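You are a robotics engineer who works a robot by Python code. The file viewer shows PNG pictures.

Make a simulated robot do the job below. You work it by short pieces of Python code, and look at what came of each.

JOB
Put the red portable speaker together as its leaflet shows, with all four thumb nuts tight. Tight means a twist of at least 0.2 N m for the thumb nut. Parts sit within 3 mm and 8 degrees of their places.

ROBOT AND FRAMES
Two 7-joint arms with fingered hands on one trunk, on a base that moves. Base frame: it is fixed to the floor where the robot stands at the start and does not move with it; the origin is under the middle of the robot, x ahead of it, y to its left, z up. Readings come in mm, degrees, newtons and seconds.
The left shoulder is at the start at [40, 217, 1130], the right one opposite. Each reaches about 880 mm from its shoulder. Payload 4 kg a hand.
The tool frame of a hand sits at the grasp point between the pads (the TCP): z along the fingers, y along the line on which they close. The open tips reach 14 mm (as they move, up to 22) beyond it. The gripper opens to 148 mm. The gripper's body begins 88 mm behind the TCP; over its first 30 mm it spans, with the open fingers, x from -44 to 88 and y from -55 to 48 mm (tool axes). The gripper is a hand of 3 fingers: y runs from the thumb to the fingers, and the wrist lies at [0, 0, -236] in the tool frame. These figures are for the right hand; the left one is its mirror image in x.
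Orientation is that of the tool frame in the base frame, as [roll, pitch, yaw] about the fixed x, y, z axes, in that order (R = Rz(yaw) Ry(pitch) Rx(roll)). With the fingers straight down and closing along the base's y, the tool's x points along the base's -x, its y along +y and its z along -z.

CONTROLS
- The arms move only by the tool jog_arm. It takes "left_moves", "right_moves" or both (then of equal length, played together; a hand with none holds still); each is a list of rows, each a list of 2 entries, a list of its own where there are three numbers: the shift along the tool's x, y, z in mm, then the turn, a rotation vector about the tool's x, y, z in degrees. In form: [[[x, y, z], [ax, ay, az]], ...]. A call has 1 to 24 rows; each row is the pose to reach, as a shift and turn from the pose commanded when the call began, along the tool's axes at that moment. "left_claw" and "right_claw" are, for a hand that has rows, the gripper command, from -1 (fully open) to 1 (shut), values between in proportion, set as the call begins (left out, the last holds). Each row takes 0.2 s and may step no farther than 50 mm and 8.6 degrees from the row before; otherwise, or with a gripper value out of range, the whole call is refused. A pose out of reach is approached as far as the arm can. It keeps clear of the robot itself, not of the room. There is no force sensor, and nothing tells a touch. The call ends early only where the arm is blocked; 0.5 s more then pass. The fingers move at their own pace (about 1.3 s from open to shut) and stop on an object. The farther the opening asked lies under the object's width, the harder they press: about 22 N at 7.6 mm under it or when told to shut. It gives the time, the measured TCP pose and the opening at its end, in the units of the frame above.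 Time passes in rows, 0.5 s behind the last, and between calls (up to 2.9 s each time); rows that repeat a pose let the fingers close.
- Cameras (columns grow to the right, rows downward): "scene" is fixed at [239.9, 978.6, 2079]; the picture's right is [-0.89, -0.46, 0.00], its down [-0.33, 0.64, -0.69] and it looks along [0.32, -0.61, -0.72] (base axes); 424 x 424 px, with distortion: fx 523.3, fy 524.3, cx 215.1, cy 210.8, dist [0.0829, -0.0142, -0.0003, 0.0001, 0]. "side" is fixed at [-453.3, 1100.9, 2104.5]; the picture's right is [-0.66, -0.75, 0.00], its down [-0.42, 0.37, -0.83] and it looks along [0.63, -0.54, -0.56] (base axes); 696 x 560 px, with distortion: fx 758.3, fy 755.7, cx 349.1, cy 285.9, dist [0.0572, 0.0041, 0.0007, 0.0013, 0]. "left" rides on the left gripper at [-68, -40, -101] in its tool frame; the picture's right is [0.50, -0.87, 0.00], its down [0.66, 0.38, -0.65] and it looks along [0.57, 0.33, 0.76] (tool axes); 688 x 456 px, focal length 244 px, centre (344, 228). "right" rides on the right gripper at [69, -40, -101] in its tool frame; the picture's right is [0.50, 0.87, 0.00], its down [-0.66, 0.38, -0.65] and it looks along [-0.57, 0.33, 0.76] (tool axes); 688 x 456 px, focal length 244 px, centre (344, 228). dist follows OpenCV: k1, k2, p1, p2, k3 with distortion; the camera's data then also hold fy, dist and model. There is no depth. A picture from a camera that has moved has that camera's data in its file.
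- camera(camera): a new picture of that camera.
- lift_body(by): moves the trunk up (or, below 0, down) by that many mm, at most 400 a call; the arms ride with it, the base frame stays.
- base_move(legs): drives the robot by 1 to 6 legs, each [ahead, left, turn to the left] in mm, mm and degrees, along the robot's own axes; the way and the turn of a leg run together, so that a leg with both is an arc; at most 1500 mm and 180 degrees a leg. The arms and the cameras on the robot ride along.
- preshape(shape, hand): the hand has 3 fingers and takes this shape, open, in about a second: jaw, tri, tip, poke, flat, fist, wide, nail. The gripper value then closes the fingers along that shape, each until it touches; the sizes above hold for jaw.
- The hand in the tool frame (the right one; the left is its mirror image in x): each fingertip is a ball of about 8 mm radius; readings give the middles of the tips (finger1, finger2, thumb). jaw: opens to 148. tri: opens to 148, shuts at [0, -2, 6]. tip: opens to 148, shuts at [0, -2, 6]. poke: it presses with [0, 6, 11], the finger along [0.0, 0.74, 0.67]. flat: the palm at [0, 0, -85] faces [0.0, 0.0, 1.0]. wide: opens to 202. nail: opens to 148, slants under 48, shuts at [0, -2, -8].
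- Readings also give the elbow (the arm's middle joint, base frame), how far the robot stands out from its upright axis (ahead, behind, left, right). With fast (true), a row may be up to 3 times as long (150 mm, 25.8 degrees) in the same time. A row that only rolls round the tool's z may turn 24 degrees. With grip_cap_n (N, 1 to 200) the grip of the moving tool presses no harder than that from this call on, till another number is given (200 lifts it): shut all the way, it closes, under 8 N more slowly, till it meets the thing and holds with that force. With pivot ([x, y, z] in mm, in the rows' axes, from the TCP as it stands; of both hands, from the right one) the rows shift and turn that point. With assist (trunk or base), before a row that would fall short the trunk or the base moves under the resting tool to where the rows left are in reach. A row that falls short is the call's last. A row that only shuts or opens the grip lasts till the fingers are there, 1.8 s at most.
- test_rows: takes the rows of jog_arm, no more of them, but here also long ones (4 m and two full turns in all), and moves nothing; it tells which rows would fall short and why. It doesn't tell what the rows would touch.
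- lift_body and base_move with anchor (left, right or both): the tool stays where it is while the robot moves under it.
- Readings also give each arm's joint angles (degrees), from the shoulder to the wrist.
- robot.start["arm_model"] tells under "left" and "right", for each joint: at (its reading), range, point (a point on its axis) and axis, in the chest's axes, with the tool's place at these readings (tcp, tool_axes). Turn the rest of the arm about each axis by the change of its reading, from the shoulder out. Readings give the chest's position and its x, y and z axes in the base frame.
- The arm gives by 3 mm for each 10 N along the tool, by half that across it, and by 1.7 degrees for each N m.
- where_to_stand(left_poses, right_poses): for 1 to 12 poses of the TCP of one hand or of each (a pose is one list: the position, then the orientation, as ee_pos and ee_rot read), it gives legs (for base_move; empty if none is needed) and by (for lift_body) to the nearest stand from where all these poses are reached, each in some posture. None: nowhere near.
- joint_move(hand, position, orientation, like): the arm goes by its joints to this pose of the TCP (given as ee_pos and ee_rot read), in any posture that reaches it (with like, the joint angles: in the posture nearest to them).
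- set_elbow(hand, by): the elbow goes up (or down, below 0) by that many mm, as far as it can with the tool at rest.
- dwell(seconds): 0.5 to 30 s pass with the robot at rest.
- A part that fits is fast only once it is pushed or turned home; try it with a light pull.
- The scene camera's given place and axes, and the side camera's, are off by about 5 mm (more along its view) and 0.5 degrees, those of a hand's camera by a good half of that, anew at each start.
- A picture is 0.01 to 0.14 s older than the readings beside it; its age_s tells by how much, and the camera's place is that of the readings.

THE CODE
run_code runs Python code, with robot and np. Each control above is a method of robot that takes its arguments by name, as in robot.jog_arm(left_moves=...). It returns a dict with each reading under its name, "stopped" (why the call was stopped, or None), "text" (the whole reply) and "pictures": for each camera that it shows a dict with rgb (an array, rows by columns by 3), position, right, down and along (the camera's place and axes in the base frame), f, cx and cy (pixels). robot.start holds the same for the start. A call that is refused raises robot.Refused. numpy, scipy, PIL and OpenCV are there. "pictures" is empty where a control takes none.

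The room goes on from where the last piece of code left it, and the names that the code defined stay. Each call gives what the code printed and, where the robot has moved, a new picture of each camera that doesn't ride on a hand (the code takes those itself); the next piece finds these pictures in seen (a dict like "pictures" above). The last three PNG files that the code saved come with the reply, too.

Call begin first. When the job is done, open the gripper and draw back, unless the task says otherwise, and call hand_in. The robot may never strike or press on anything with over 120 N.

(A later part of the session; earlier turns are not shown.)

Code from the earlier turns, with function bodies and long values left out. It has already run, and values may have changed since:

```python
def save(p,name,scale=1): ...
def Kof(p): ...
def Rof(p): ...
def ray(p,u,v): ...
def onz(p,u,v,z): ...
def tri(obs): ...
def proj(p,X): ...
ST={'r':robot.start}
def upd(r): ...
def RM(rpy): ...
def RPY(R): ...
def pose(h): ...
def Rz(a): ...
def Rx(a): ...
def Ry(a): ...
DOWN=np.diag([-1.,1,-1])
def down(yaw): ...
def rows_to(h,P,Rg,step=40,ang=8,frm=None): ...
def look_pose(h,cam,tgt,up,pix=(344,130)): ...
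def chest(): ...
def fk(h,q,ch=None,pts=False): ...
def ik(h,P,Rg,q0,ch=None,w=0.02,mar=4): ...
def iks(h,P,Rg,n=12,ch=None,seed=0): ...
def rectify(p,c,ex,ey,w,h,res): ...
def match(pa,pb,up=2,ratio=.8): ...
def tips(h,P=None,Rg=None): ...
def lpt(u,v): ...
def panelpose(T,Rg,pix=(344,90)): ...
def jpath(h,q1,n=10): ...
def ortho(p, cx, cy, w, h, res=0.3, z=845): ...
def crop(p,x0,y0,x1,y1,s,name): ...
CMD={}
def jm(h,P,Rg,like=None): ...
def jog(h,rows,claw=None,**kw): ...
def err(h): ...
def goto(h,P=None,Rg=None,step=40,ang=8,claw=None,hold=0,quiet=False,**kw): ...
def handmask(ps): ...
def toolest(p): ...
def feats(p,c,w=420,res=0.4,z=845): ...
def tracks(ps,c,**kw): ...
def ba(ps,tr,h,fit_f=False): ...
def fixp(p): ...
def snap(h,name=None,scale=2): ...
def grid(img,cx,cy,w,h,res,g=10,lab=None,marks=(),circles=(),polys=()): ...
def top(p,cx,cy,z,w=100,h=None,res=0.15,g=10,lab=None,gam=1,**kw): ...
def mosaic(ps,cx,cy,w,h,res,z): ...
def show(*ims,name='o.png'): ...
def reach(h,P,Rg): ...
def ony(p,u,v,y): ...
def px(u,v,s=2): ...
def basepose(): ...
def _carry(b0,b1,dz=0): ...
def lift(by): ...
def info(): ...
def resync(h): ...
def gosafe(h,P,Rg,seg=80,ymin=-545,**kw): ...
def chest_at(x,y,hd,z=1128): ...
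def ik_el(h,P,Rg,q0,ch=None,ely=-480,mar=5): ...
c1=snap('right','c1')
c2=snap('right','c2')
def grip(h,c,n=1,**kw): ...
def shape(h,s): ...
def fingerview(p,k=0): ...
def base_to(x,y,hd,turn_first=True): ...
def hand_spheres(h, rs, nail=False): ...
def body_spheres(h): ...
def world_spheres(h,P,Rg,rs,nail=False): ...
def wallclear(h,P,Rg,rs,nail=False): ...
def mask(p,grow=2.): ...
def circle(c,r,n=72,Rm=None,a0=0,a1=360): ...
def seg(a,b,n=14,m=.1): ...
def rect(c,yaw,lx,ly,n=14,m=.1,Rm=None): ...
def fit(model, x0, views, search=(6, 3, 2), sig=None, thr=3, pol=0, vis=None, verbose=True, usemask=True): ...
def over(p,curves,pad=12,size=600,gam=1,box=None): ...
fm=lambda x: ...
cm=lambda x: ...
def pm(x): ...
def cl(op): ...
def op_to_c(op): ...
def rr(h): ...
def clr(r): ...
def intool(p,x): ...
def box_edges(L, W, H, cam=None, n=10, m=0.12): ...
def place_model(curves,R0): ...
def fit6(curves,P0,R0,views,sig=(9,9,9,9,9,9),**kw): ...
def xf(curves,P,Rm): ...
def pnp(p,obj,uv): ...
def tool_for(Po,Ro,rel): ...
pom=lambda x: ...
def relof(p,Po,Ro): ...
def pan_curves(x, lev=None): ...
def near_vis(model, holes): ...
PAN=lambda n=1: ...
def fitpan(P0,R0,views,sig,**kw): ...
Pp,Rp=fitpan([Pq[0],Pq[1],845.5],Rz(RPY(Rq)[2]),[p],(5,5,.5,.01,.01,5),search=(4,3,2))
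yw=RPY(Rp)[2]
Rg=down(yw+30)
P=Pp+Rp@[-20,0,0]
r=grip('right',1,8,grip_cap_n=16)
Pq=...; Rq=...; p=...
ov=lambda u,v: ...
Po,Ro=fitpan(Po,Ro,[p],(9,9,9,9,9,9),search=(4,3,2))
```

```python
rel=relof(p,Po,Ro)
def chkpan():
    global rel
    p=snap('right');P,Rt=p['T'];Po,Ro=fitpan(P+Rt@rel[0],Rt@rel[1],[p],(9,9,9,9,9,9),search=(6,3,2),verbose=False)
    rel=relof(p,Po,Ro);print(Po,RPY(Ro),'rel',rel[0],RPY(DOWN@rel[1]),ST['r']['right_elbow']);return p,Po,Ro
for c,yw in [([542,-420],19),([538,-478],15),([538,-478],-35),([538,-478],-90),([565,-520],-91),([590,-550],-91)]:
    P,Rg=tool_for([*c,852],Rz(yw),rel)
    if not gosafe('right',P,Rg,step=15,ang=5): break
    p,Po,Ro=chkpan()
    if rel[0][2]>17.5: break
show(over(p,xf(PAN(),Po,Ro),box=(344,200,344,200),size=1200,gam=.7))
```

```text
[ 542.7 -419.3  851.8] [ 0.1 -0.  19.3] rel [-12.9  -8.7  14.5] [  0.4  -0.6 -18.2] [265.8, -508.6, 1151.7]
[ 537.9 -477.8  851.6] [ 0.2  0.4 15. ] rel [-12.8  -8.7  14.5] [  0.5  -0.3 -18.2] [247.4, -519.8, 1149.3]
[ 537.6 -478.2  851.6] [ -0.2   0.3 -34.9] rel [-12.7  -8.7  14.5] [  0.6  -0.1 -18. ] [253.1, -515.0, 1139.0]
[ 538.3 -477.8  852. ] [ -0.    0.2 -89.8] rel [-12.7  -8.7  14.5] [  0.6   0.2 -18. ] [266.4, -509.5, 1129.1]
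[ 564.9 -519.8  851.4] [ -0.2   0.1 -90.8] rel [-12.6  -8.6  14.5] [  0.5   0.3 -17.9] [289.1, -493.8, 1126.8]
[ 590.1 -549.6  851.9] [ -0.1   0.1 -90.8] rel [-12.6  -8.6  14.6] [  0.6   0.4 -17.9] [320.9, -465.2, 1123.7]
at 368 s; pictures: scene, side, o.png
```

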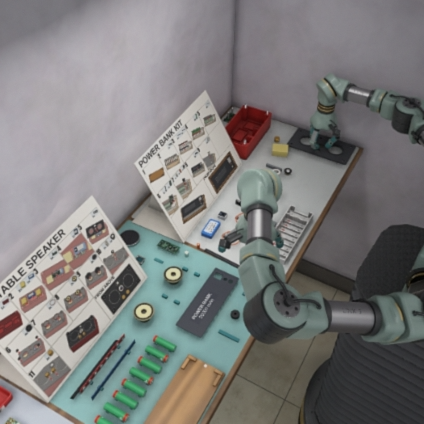

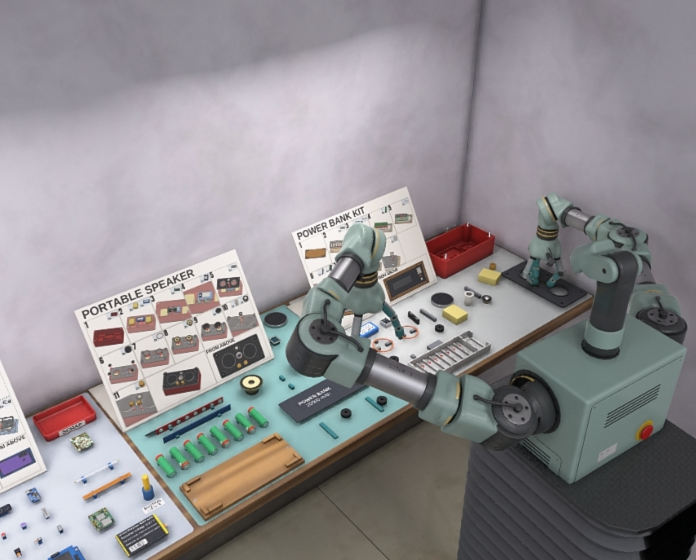

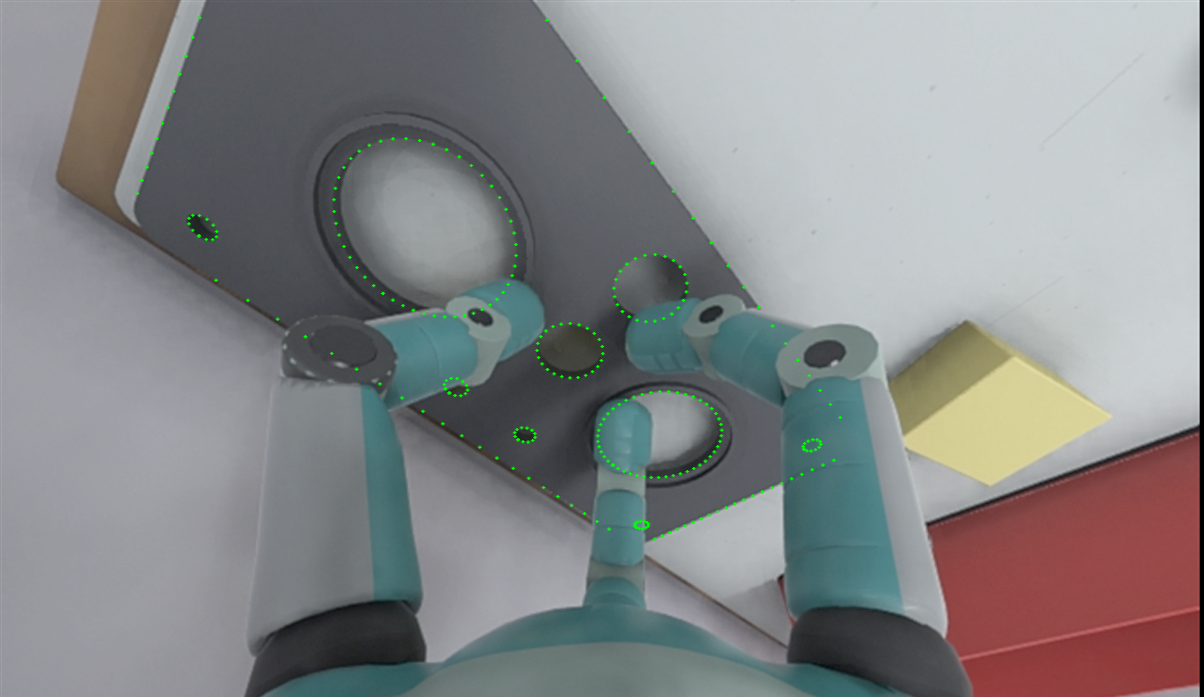

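```python
P,Rg=tool_for([590,-550,845.3],Rz(-91),rel);goto('right',P,Rg,step=2,hold=1)
grip('right',clr(34),2);grip('right',clr(43),2);goto('right',P+[0,10,50],step=10)
p=snap('right');Pp,Rp=fitpan([590,-550,845.5],Rz(-91),[p],(9,9,.5,.01,.01,5),search=(10,6,3,2));print(Pp,RPY(Rp))
o1=over(p,xf(PAN(),Pp,Rp),box=(344,200,344,200),size=900,gam=.7)
gosafe('right',[620,-380,980],down(-10));base_to(215,-10,3);info()
gosafe('right',[850,-465,990],down(-30));c3=snap('right')
gosafe('right',[850,-455,990],down(90));c4=snap('right');info()
show(o1,c3['rgb'],name='o1.png');save(c4,'o2.png',2)
```

```text
fit [589.45, -550.46, 845.85, -0.0, -0.0, 0.37] n [122] med 0.15 in 98%
[ 589.5 -550.5  845.9] [  0.   -0.  -90.6]
NOT MOVING (215, -10, 3) [('right', 'leaflet', array([ 873.1, -294.9,  974.7]))]
left [521.4, 228.6, 1077.2] [179.5, -0.1, -86.6] q [122.0, 48.9, -99.0, 107.4, -107.1, 121.7, 26.7] el [381.2, 465.2, 1266.7] open 147.6
right [620.9, -380.3, 981.7] [-179.9, -0.3, 170.1] q [105.1, 39.4, -102.5, 64.2, -115.6, 113.1, 80.2] el [341.5, -435.3, 1200.8] open 69.8
[58.9, 25.0, -6.5] [675.0, 276.0, 543.0, 496.0] [65.4, 24.5, 1127.5]
right hand would fall short: row 2, 3, 4, 5 (row 2: the arm is stretched; short by 33.0 mm and 3.0 degrees; no clear posture reaches the last pose from here; it does with the base 300.0 mm ahead and 0.0 to the left; with assist the robot looks for a place from which the rows are in reach)
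right hand would fall short: row 2, 3, 4, 5, 6, 7 (row 2: the arm is stretched; short by 3.0 mm and 1.0 degrees; no clear posture reaches the last pose from here; it does with the base 300.0 mm ahead and 0.0 to the left; with assist the robot looks for a place from which the rows are in reach)
left [521.4, 228.6, 1077.2] [179.5, -0.1, -86.6] q [122.0, 48.9, -99.0, 107.4, -107.1, 121.7, 26.7] el [381.2, 465.2, 1266.7] open 147.6
right [620.9, -380.3, 981.7] [-179.9, -0.3, 170.1] q [105.1, 39.4, -102.5, 64.2, -115.6, 113.1, 80.2] el [341.5, -435.3, 1200.8] open 69.8
[58.9, 25.0, -6.5] [675.0, 276.0, 543.0, 496.0] [65.4, 24.5, 1127.5]
at 377 s; pictures: scene, side, o1.png, o2.png
```

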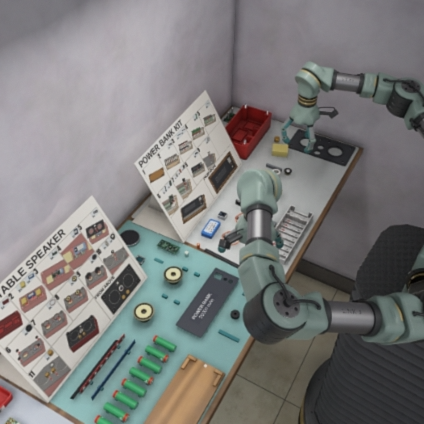

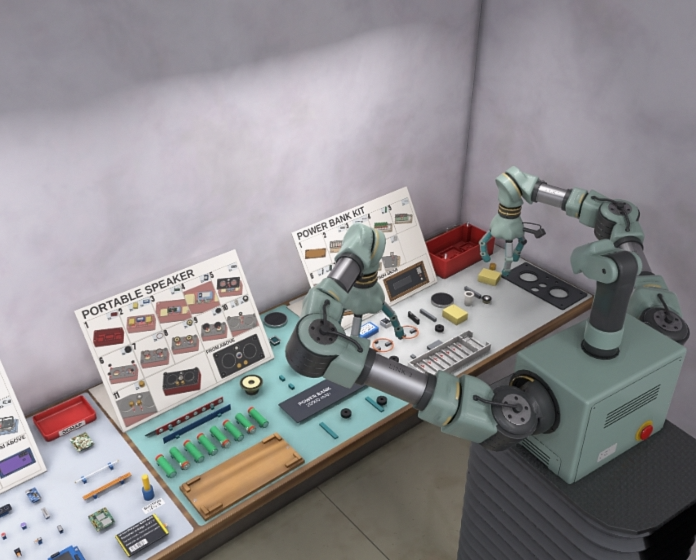

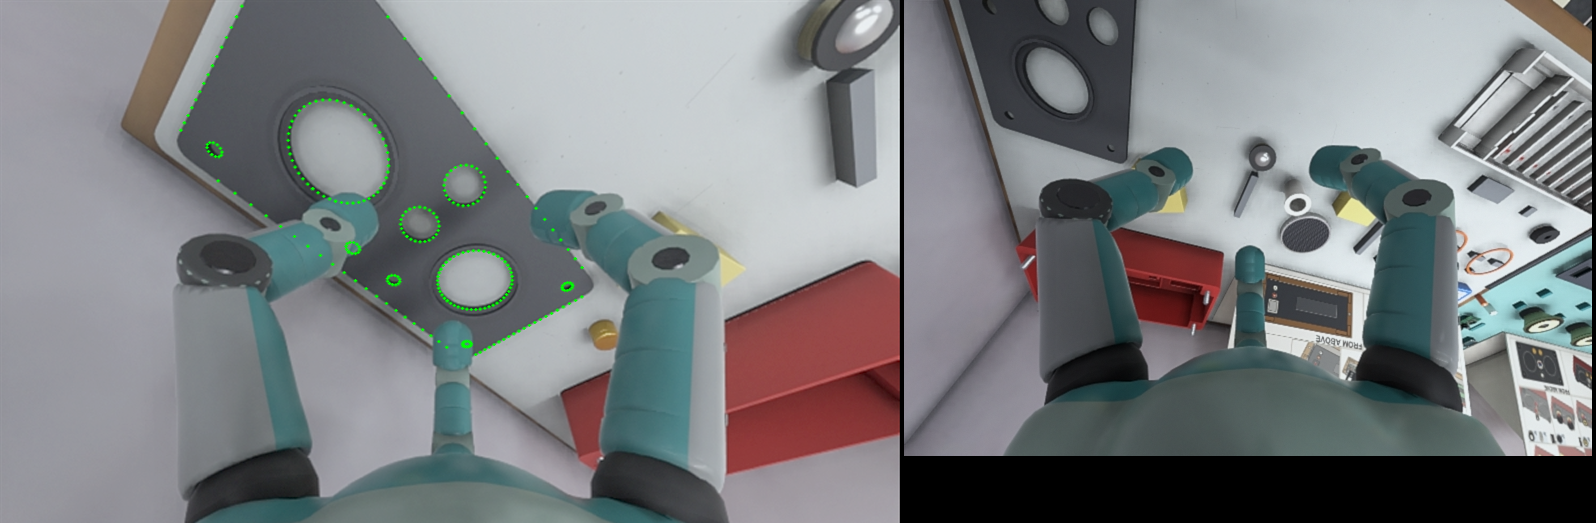

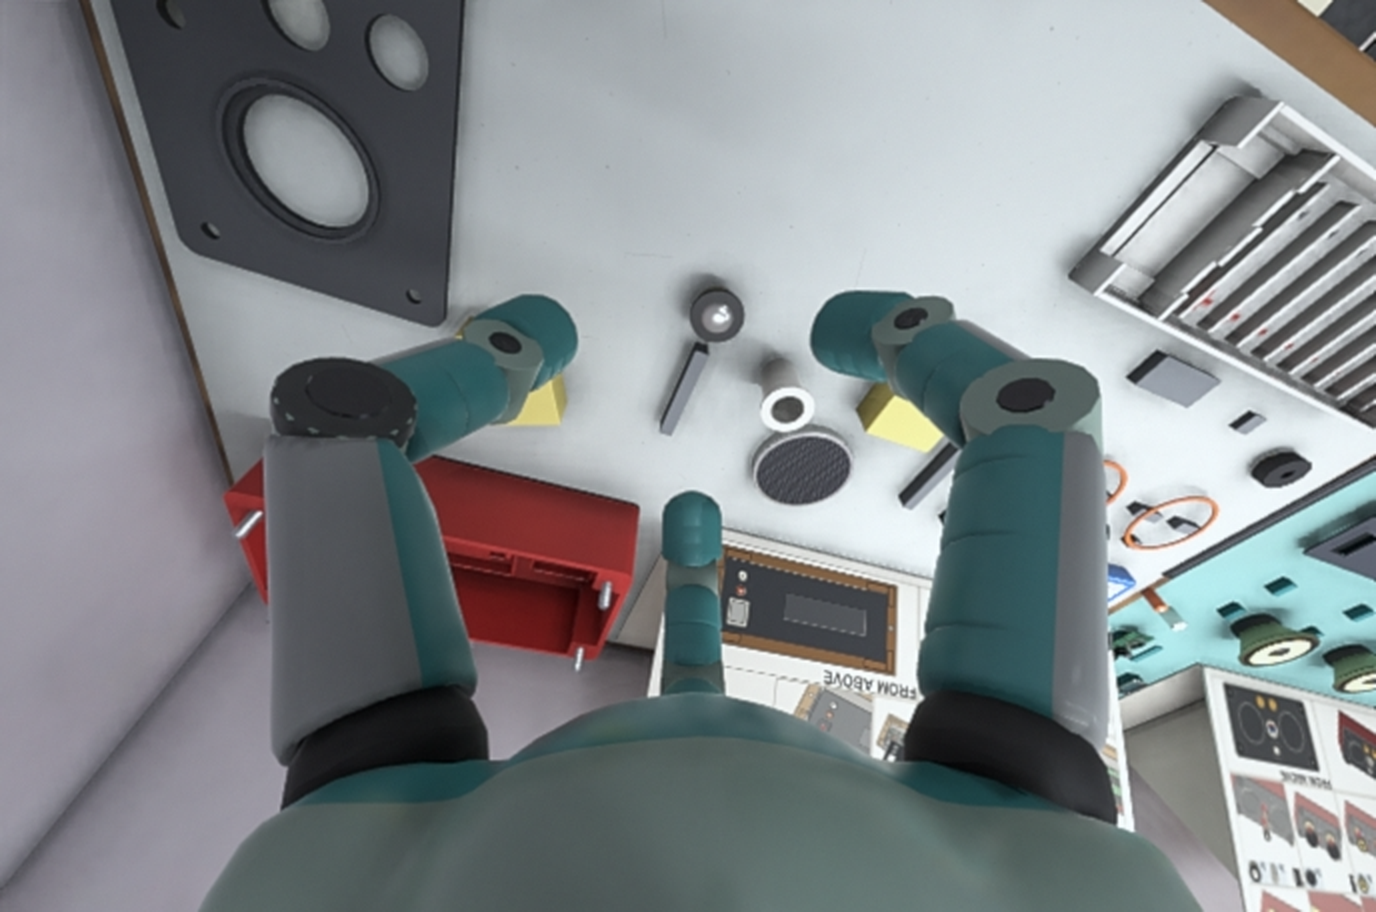

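```python
_gs=gosafe;_bt=base_to
def gosafe(*a,**k):
    if not _gs(*a,**k): raise RuntimeError('gosafe failed')
    return True
def base_to(*a,**k):
    r=_bt(*a,**k)
    if r is None or r['stopped']: raise RuntimeError('base failed')
    return r
gosafe('right',[530,-420,990],down(-10));base_to(212,-20,3);info()
gosafe('right',[845,-465,985],down(-30));c3=snap('right')
gosafe('right',[835,-455,985],down(90));c4=snap('right');info()
def casem(x):
    return rect(x[:3],x[3],x[4],x[5],20,.12)
show(top(c3,863,-465,901,280,170,0.3,10,50,gam=.7),top(c4,863,-465,901,280,170,0.3,10,50,gam=.7))
```

```text
base [211.2 -20.2   3.2] out [592.0, 276.0, 541.0, 572.0] err [ 2.4 -3.6 -0.6] [-0.2 -2.8  0.3]
left [634.5, 252.9, 1078.6] [179.5, 0.0, -77.2] q [121.8, 48.6, -99.0, 107.1, -107.1, 121.5, 26.7] el [457.5, 461.6, 1263.6] open 147.6
right [749.5, -382.8, 990.6] [-180.0, -0.3, 179.3] q [110.2, 55.5, -103.1, 86.1, -117.6, 115.9, 84.7] el [497.0, -506.6, 1201.8] open 69.8
[211.1, -20.1, 3.2] [591.0, 276.0, 541.0, 572.0] [217.3, -19.6, 1128.4]
left [634.5, 252.9, 1078.7] [179.5, 0.0, -77.2] q [121.8, 48.6, -99.0, 107.2, -107.1, 121.5, 26.8] el [452.7, 466.0, 1264.5] open 147.6
right [836.0, -453.1, 986.3] [179.7, -0.1, -90.0] q [108.2, 42.4, -113.3, 46.0, -109.5, 111.9, -32.4] el [550.6, -444.6, 1206.3] open 69.8
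[211.1, -20.1, 3.2] [678.0, 276.0, 541.0, 563.0] [217.7, -19.5, 1128.4]
at 391 s; pictures: scene, side, o.png
```

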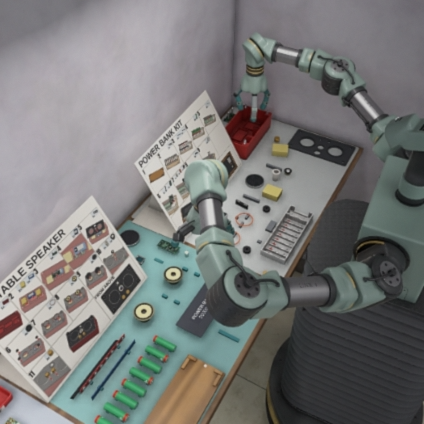

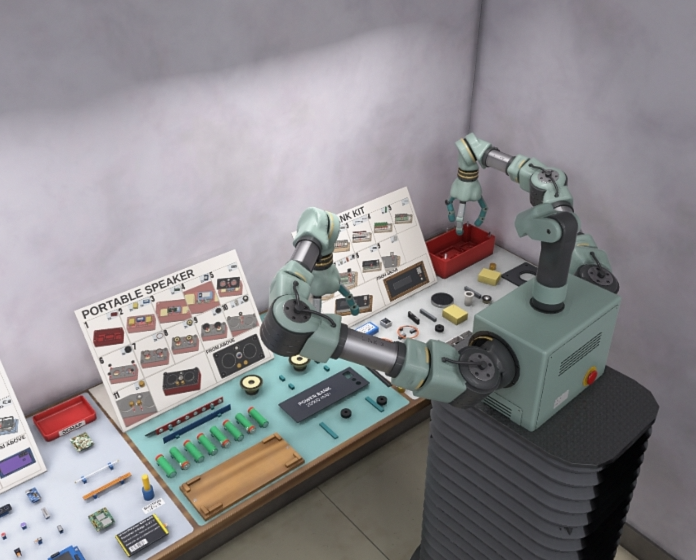

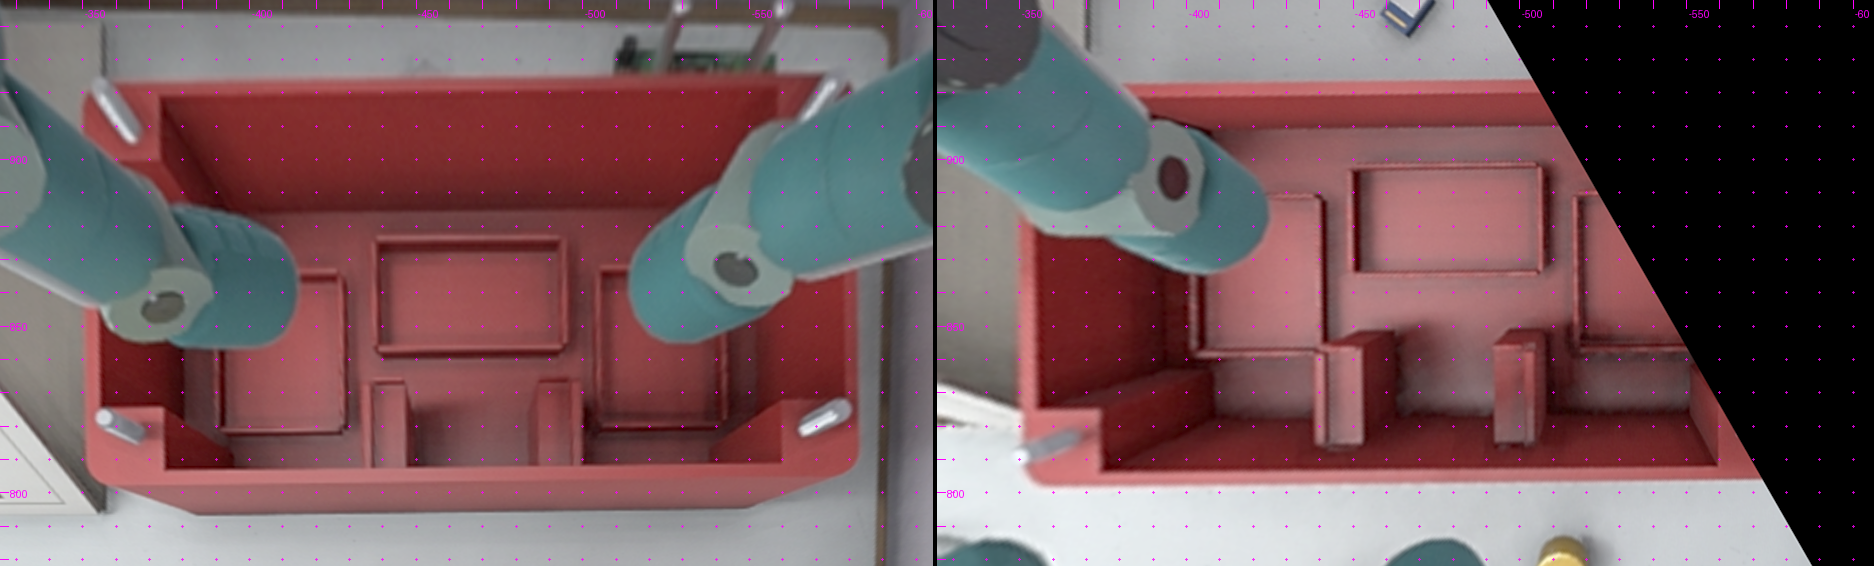

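```python
def rim(): 
    return rect([0,0,0],0,120,230,20,.12)+rect([0,0,0],0,112,222,20,.22)
rm=lambda x:xf(rim(),np.array(x[:3]),Rz(x[3]))
CS=fit(rm,[863.3,-465,901,.6],[c1,c2,c3,c4],search=(3,2,2))
Rg=down(30+CS[3]);c=np.array([CS[0],CS[1],0])+Rz(CS[3])@[-23,0,0]
gosafe('right',[c[0],c[1],975],Rg)
r=shape('right','wide');print(r['right_opening'],r['right_fingertips'])
for cv in (-.9,-.8,-.6,-.85):
    r=grip('right',cv,2);print(cv,r['right_opening'],rr('right'))
print(tips('right'))
```

```text
fit [863.46, -466.25, 902.31, 0.72] n [122, 119, 117, 98] med 0.18 in 92%
168.5 [[95.5, 55.1, -11.1], [-95.7, 54.8, -11.4], [0.3, -103.0, -8.2]]
-0.9 191.0 (array([103.5, 102.1, 103.9]), array([ -7.8,  -8.3, -10.1]))
-0.8 181.6 (array([99.1, 99.5, 99.2]), array([-4.8, -5.3, -5.8]))
-0.6 159.3 (array([89.3, 87.8, 88.5]), array([2. , 2.5, 2. ]))
-0.85 187.5 (array([102.1, 100.9, 101.3]), array([-6.4, -7.6, -7.7]))
[[ 739.4 -466.8  981.4]
 [ 890.7 -377.   982. ]
 [ 893.7 -551.8  981.8]]
at 398 s; pictures: scene, side
```

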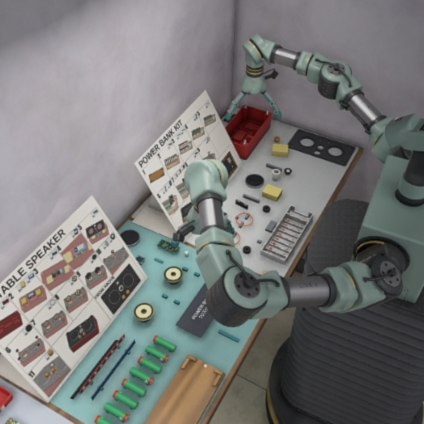

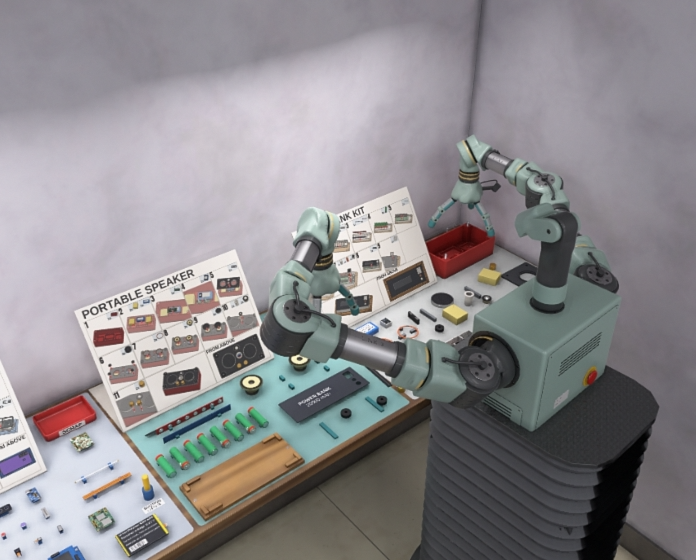

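```python
Rg=down(-30+CS[3]);gosafe('right',[c[0],c[1],960],Rg);print(tips('right'))
goto('right',[c[0],c[1],915],step=15);goto('right',[c[0],c[1],888],step=8);print(err('right')[0],tips('right'))
r=grip('right',-.65,2,grip_cap_n=18);print(r['right_opening'],r['right_fingertips'])
r=grip('right',1,5,grip_cap_n=18);print(r['right_opening'],r['right_fingertips'],err('right')[0])
goto('right',[c[0],c[1],898],step=3,hold=1);p=snap('right')
Po,Ro=fit6(rim(),[CS[0],CS[1],912],Rz(CS[3]),[p],search=(8,4,2));print(Po,RPY(Ro),ST['r']['right_fingertips'])
show(over(p,xf(rim(),Po,Ro),box=(344,228,344,228),size=1300,gam=.7))
```

```text
[[ 788.3 -378.4  965.8]
 [ 942.1 -464.   966.6]
 [ 792.5 -554.5  966.9]]
[-0.4 -0.1  0.8] [[ 787.2 -379.3  895.4]
 [ 941.  -464.9  896.2]
 [ 791.4 -555.4  896.5]]
158.6 [[75.2, 40.1, 2.6], [-78.7, 46.5, -0.2], [-0.1, -89.7, 0.7]]
153.8 [[70.9, 35.1, 4.9], [-77.6, 45.4, 0.9], [-0.8, -86.1, 1.8]] [-0.2  0.3  1.4]
fit [861.48, -466.28, 912.84, -0.03, 0.41, 0.5] n [59] med 0.09 in 93%
[ 861.5 -466.3  912.8] [-0.   0.4  1.2] [[70.2, 34.7, 4.6], [-77.6, 45.4, 0.9], [-0.8, -86.1, 1.8]]
at 409 s; pictures: scene, side, o.png
```

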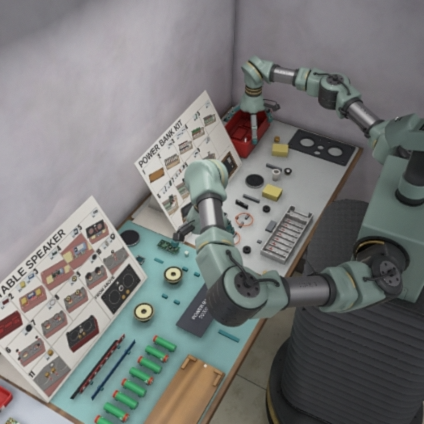

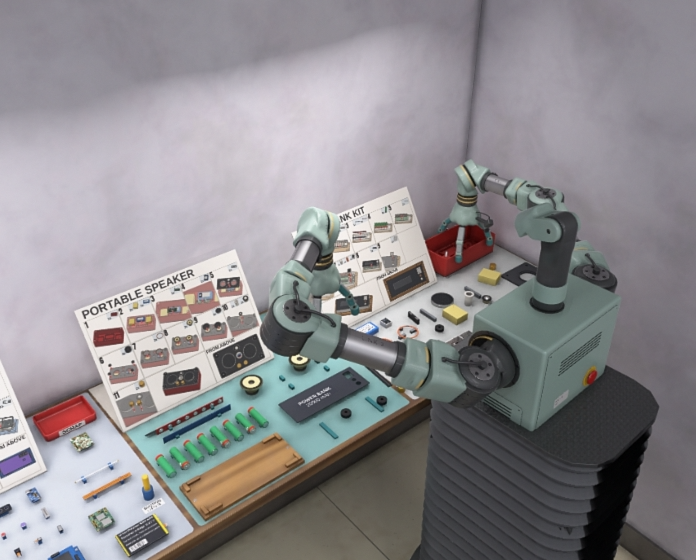

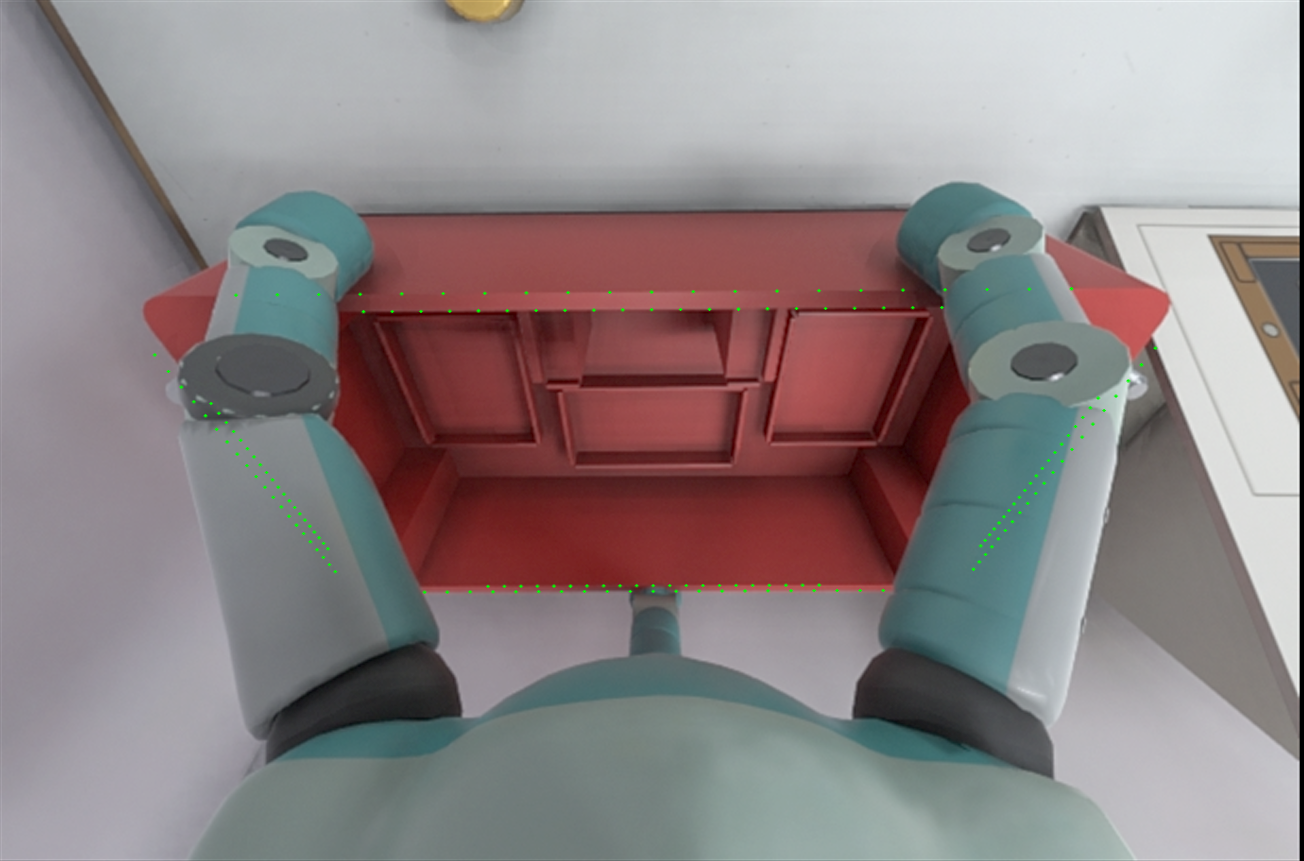

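```python
relc=relof(p,Po,Ro)
def chkcase():
    global relc
    p=snap('right');P,Rt=p['T'];Po,Ro=fit6(rim(),P+Rt@relc[0],Rt@relc[1],[p],search=(6,3,2),verbose=False)
    relc=relof(p,Po,Ro);print(Po,RPY(Ro),'rel',relc[0],ST['r']['right_elbow']);return p,Po,Ro
print(relc[0]);upd(robot.dwell(seconds=3));chkcase()
goto('right',[c[0],c[1],932],step=8);p,Po,Ro=chkcase()
assert relc[0][2]<-12
gosafe('right',[775,-460,932],CMD['right'][1],step=15);chkcase()
base_to(50,20,3);p,Po,Ro=chkcase();info()
```

```text
[-18.5  10.4 -14.9]
[ 860.8 -465.1  914.4] [0.1 1.1 1. ] rel [-17.3  11.1 -16.5] [554.4, -451.3, 1148.8]
[ 860.8 -462.5  949.7] [1.7 0.7 1.8] rel [-15.9  12.9 -17.4] [554.9, -451.5, 1167.6]
[ 795.4 -454.6  948. ] [-0.1  1.1  1. ] rel [-14.9  15.1 -16.2] [495.4, -516.7, 1167.5]
base [53.6 20.9  2.6] out [638.0, 276.0, 540.0, 578.0] err [-1.5 -0.9  0.6] [0.  1.2 0.2]
[ 634.3 -417.8  946.3] [-0.1 -0.   0.7] rel [-16.3  15.8 -14. ] [330.9, -477.2, 1167.0]
left [479.4, 290.4, 1078.2] [179.3, 0.0, -77.6] q [121.8, 48.4, -99.2, 106.8, -107.1, 121.7, 26.5] el [298.1, 504.2, 1265.1] open 147.6
right [612.1, -423.9, 931.8] [179.8, -0.2, 150.5] q [101.7, 57.7, -101.9, 72.8, -118.6, 109.4, 101.4] el [330.9, -477.2, 1167.0] open 147.7
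[53.5, 20.9, 2.6] [637.0, 276.0, 539.0, 578.0] [58.7, 20.0, 1128.4]
at 420 s; pictures: scene, side
```

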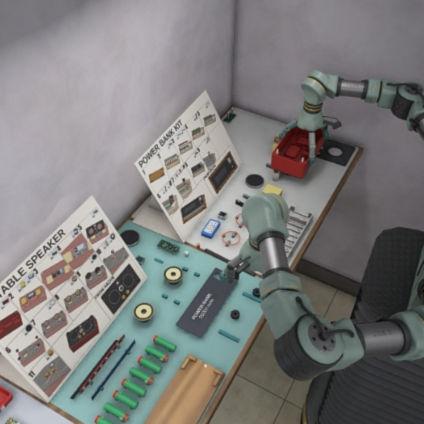

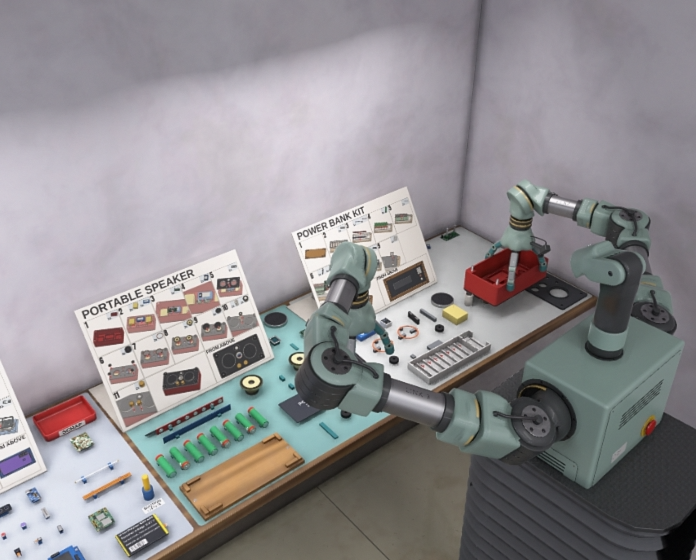

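```python
gosafe('right',[540,-385,932],CMD['right'][1],step=20);gosafe('right',[521,-345,928],CMD['right'][1],step=20);p,Po,Ro=chkcase();print(ST['r']['right_opening'],ST['r']['right_fingertips'])
goto('right',[521,-345,895],step=10);p,Po,Ro=chkcase()
goto('right',[521,-345,887.5],step=2,hold=1);p,Po,Ro=chkcase();print(err('right'))
show(over(p,xf(rim(),Po,Ro),box=(344,228,344,228),size=1100,gam=.7))
```

```text
[ 543.2 -339.3  941.8] [ 1.5 -1.2  1.5] rel [-16.8  16.1 -14. ] [287.2, -506.3, 1158.0]
147.4 [[70.4, 36.4, 4.0], [-75.7, 46.1, 1.0], [0.2, -86.6, 1.9]]
[ 543.5 -334.8  908.8] [0.  0.1 0.7] rel [-13.8  19.7 -14.2] [290.0, -510.6, 1144.1]
[ 542.  -334.7  904.9] [1.4 0.7 1.2] rel [-13.   19.  -16.5] [293.2, -506.4, 1142.8]
(array([ 0.1, -0.2,  3.1]), array([-0.2,  0.1,  0. ]))
at 427 s; pictures: scene, side, o.png
```

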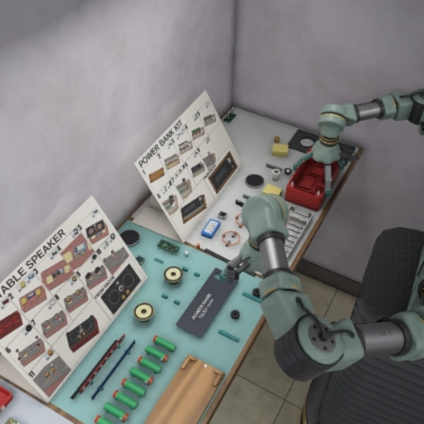

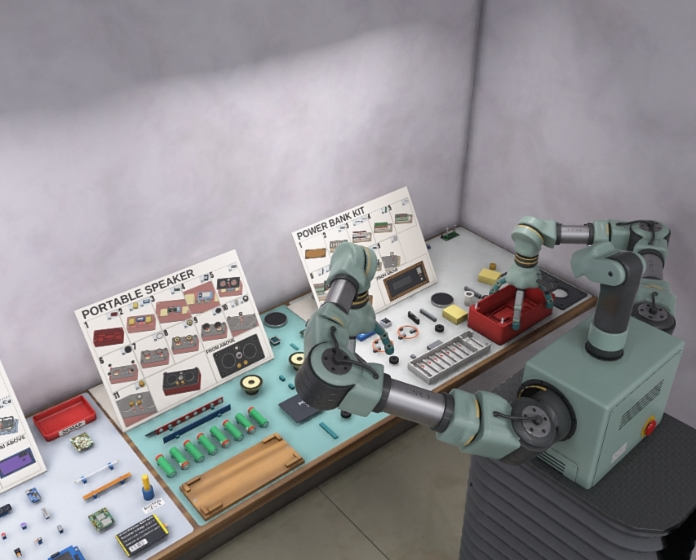

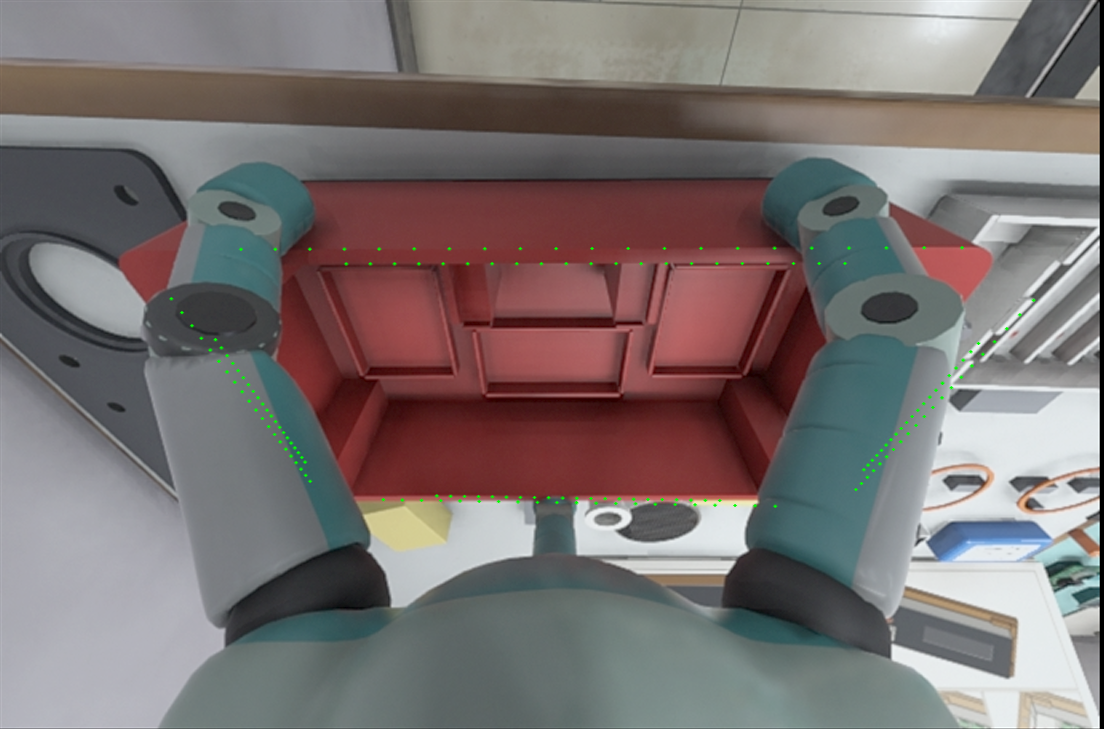

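```python
grip('right',-.7,2);grip('right',-.85,2);goto('right',[521,-345,960],step=12)
grip('right',-1,1);shape('right','jaw');grip('right',-1,2)
V=[]
for P,yw in [([600,-345,950],-30),([545,-290,945],60),([545,-400,945],-90+180),([490,-345,950],150),([545,-390,945],215)]:
    gosafe('right',P,down(yw));V.append(snap('right'))
CS=fit(rm,[544,-345,902,1],V,search=(5,3,2))
show(top(V[0],*CS[:2],846,250,140,0.2,10,50,gam=.6),name='o1.png');show(top(V[3],*CS[:2],846,250,140,0.2,10,50,gam=.6),name='o2.png')
```

```text
fit [544.7, -343.67, 902.4, 0.7] n [89, 93, 143, 87, 102] med 0.33 in 85%
at 446 s; pictures: scene, side, o1.png, o2.png
```

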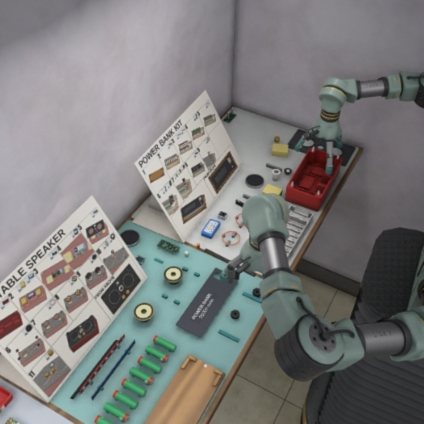

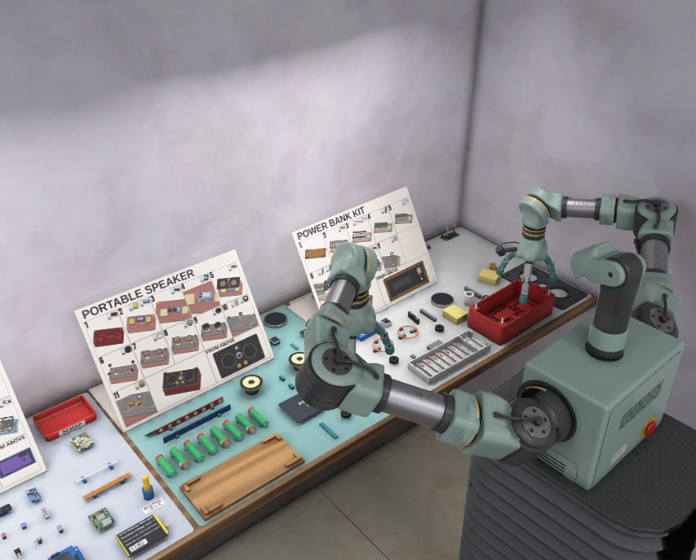

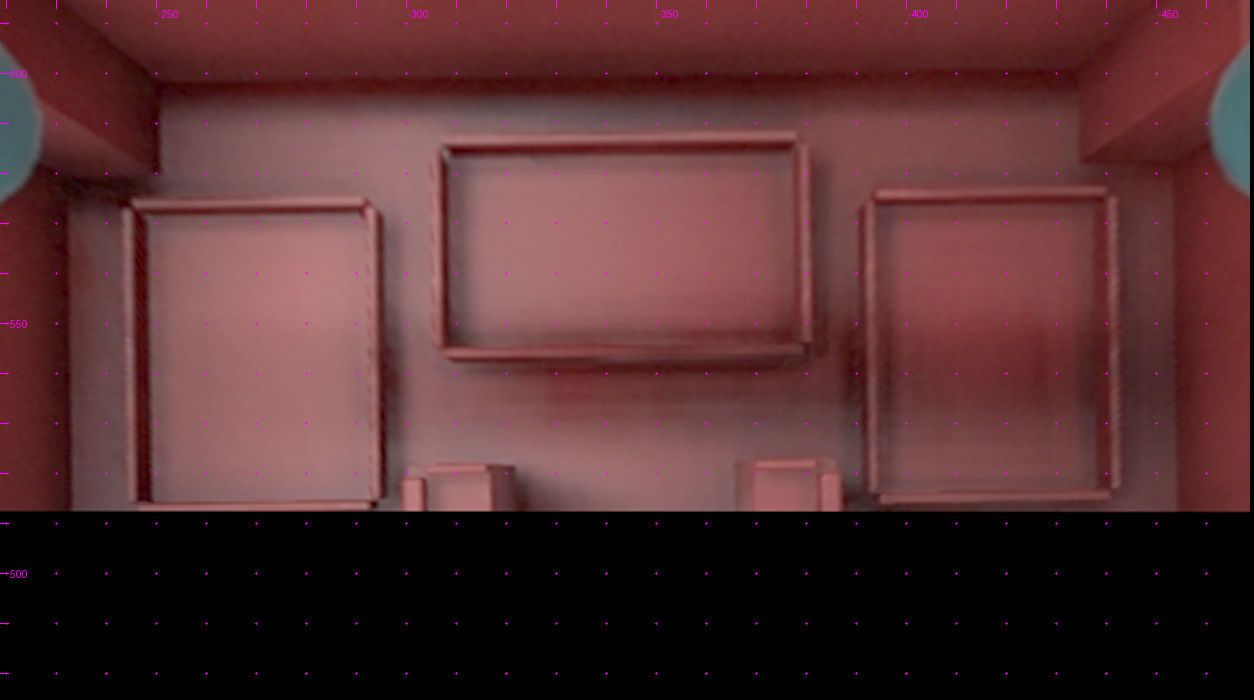

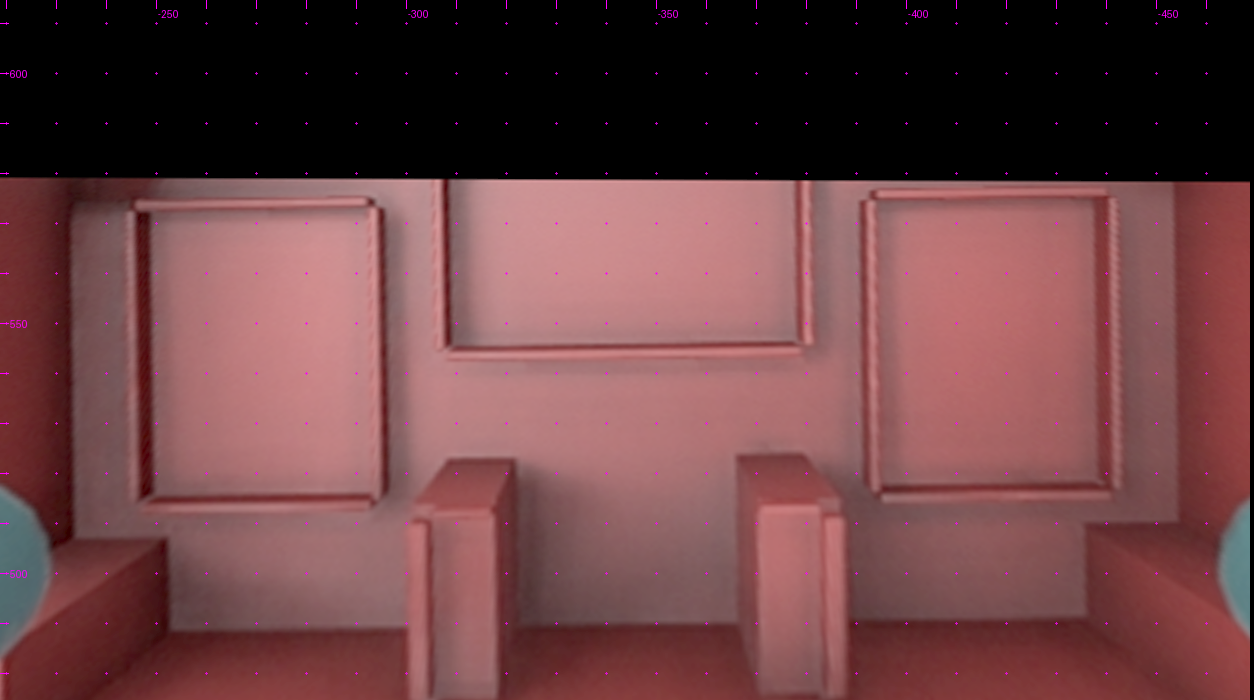

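```python
def cm1(x): return xf(rect([0,0,0],0,x[4],x[5],20,.12)+rect([0,0,0],0,x[6],x[7],20,.22),np.array(x[:3]),Rz(x[3]))
x=fit(cm1,[*CS,120,230,111,221],V,search=(3,2,1.5));CS=x[:4];CD=x[4:]
def cpt(u,v,z): return np.array([CS[0],CS[1],z])+Rz(CS[3])@[u,v,0]
def cview(p,u,v,z,w,h,res=.1,gam=.6,g=5,marks=()):
    im=rectify(p,cpt(u,v,z),Rz(CS[3])@[0,-1,0],Rz(CS[3])@[-1,0,0],w,h,res);im=(255*(im/255.)**gam).astype(np.uint8)
    return grid(im,u,v,w,h,res,g,10,marks=marks)
for z in (873,):
    show(cview(V[3],-40,0,z,90,45),cview(V[1],-40,0,z,90,45),name='o1.png');show(cview(V[2],-40,0,z,90,45),cview(V[4],-40,0,z,90,45),name='o2.png')
show(over(V[1],cm1(x),box=(344,150,344,150),size=1800,gam=.6),name='o3.png')
```

```text
fit [544.5, -343.52, 901.28, 0.67, 120.76, 232.09, 112.69, 223.71] n [90, 94, 144, 86, 102] med 0.23 in 94%
at 446 s; pictures: o1.png, o2.png, o3.png
```

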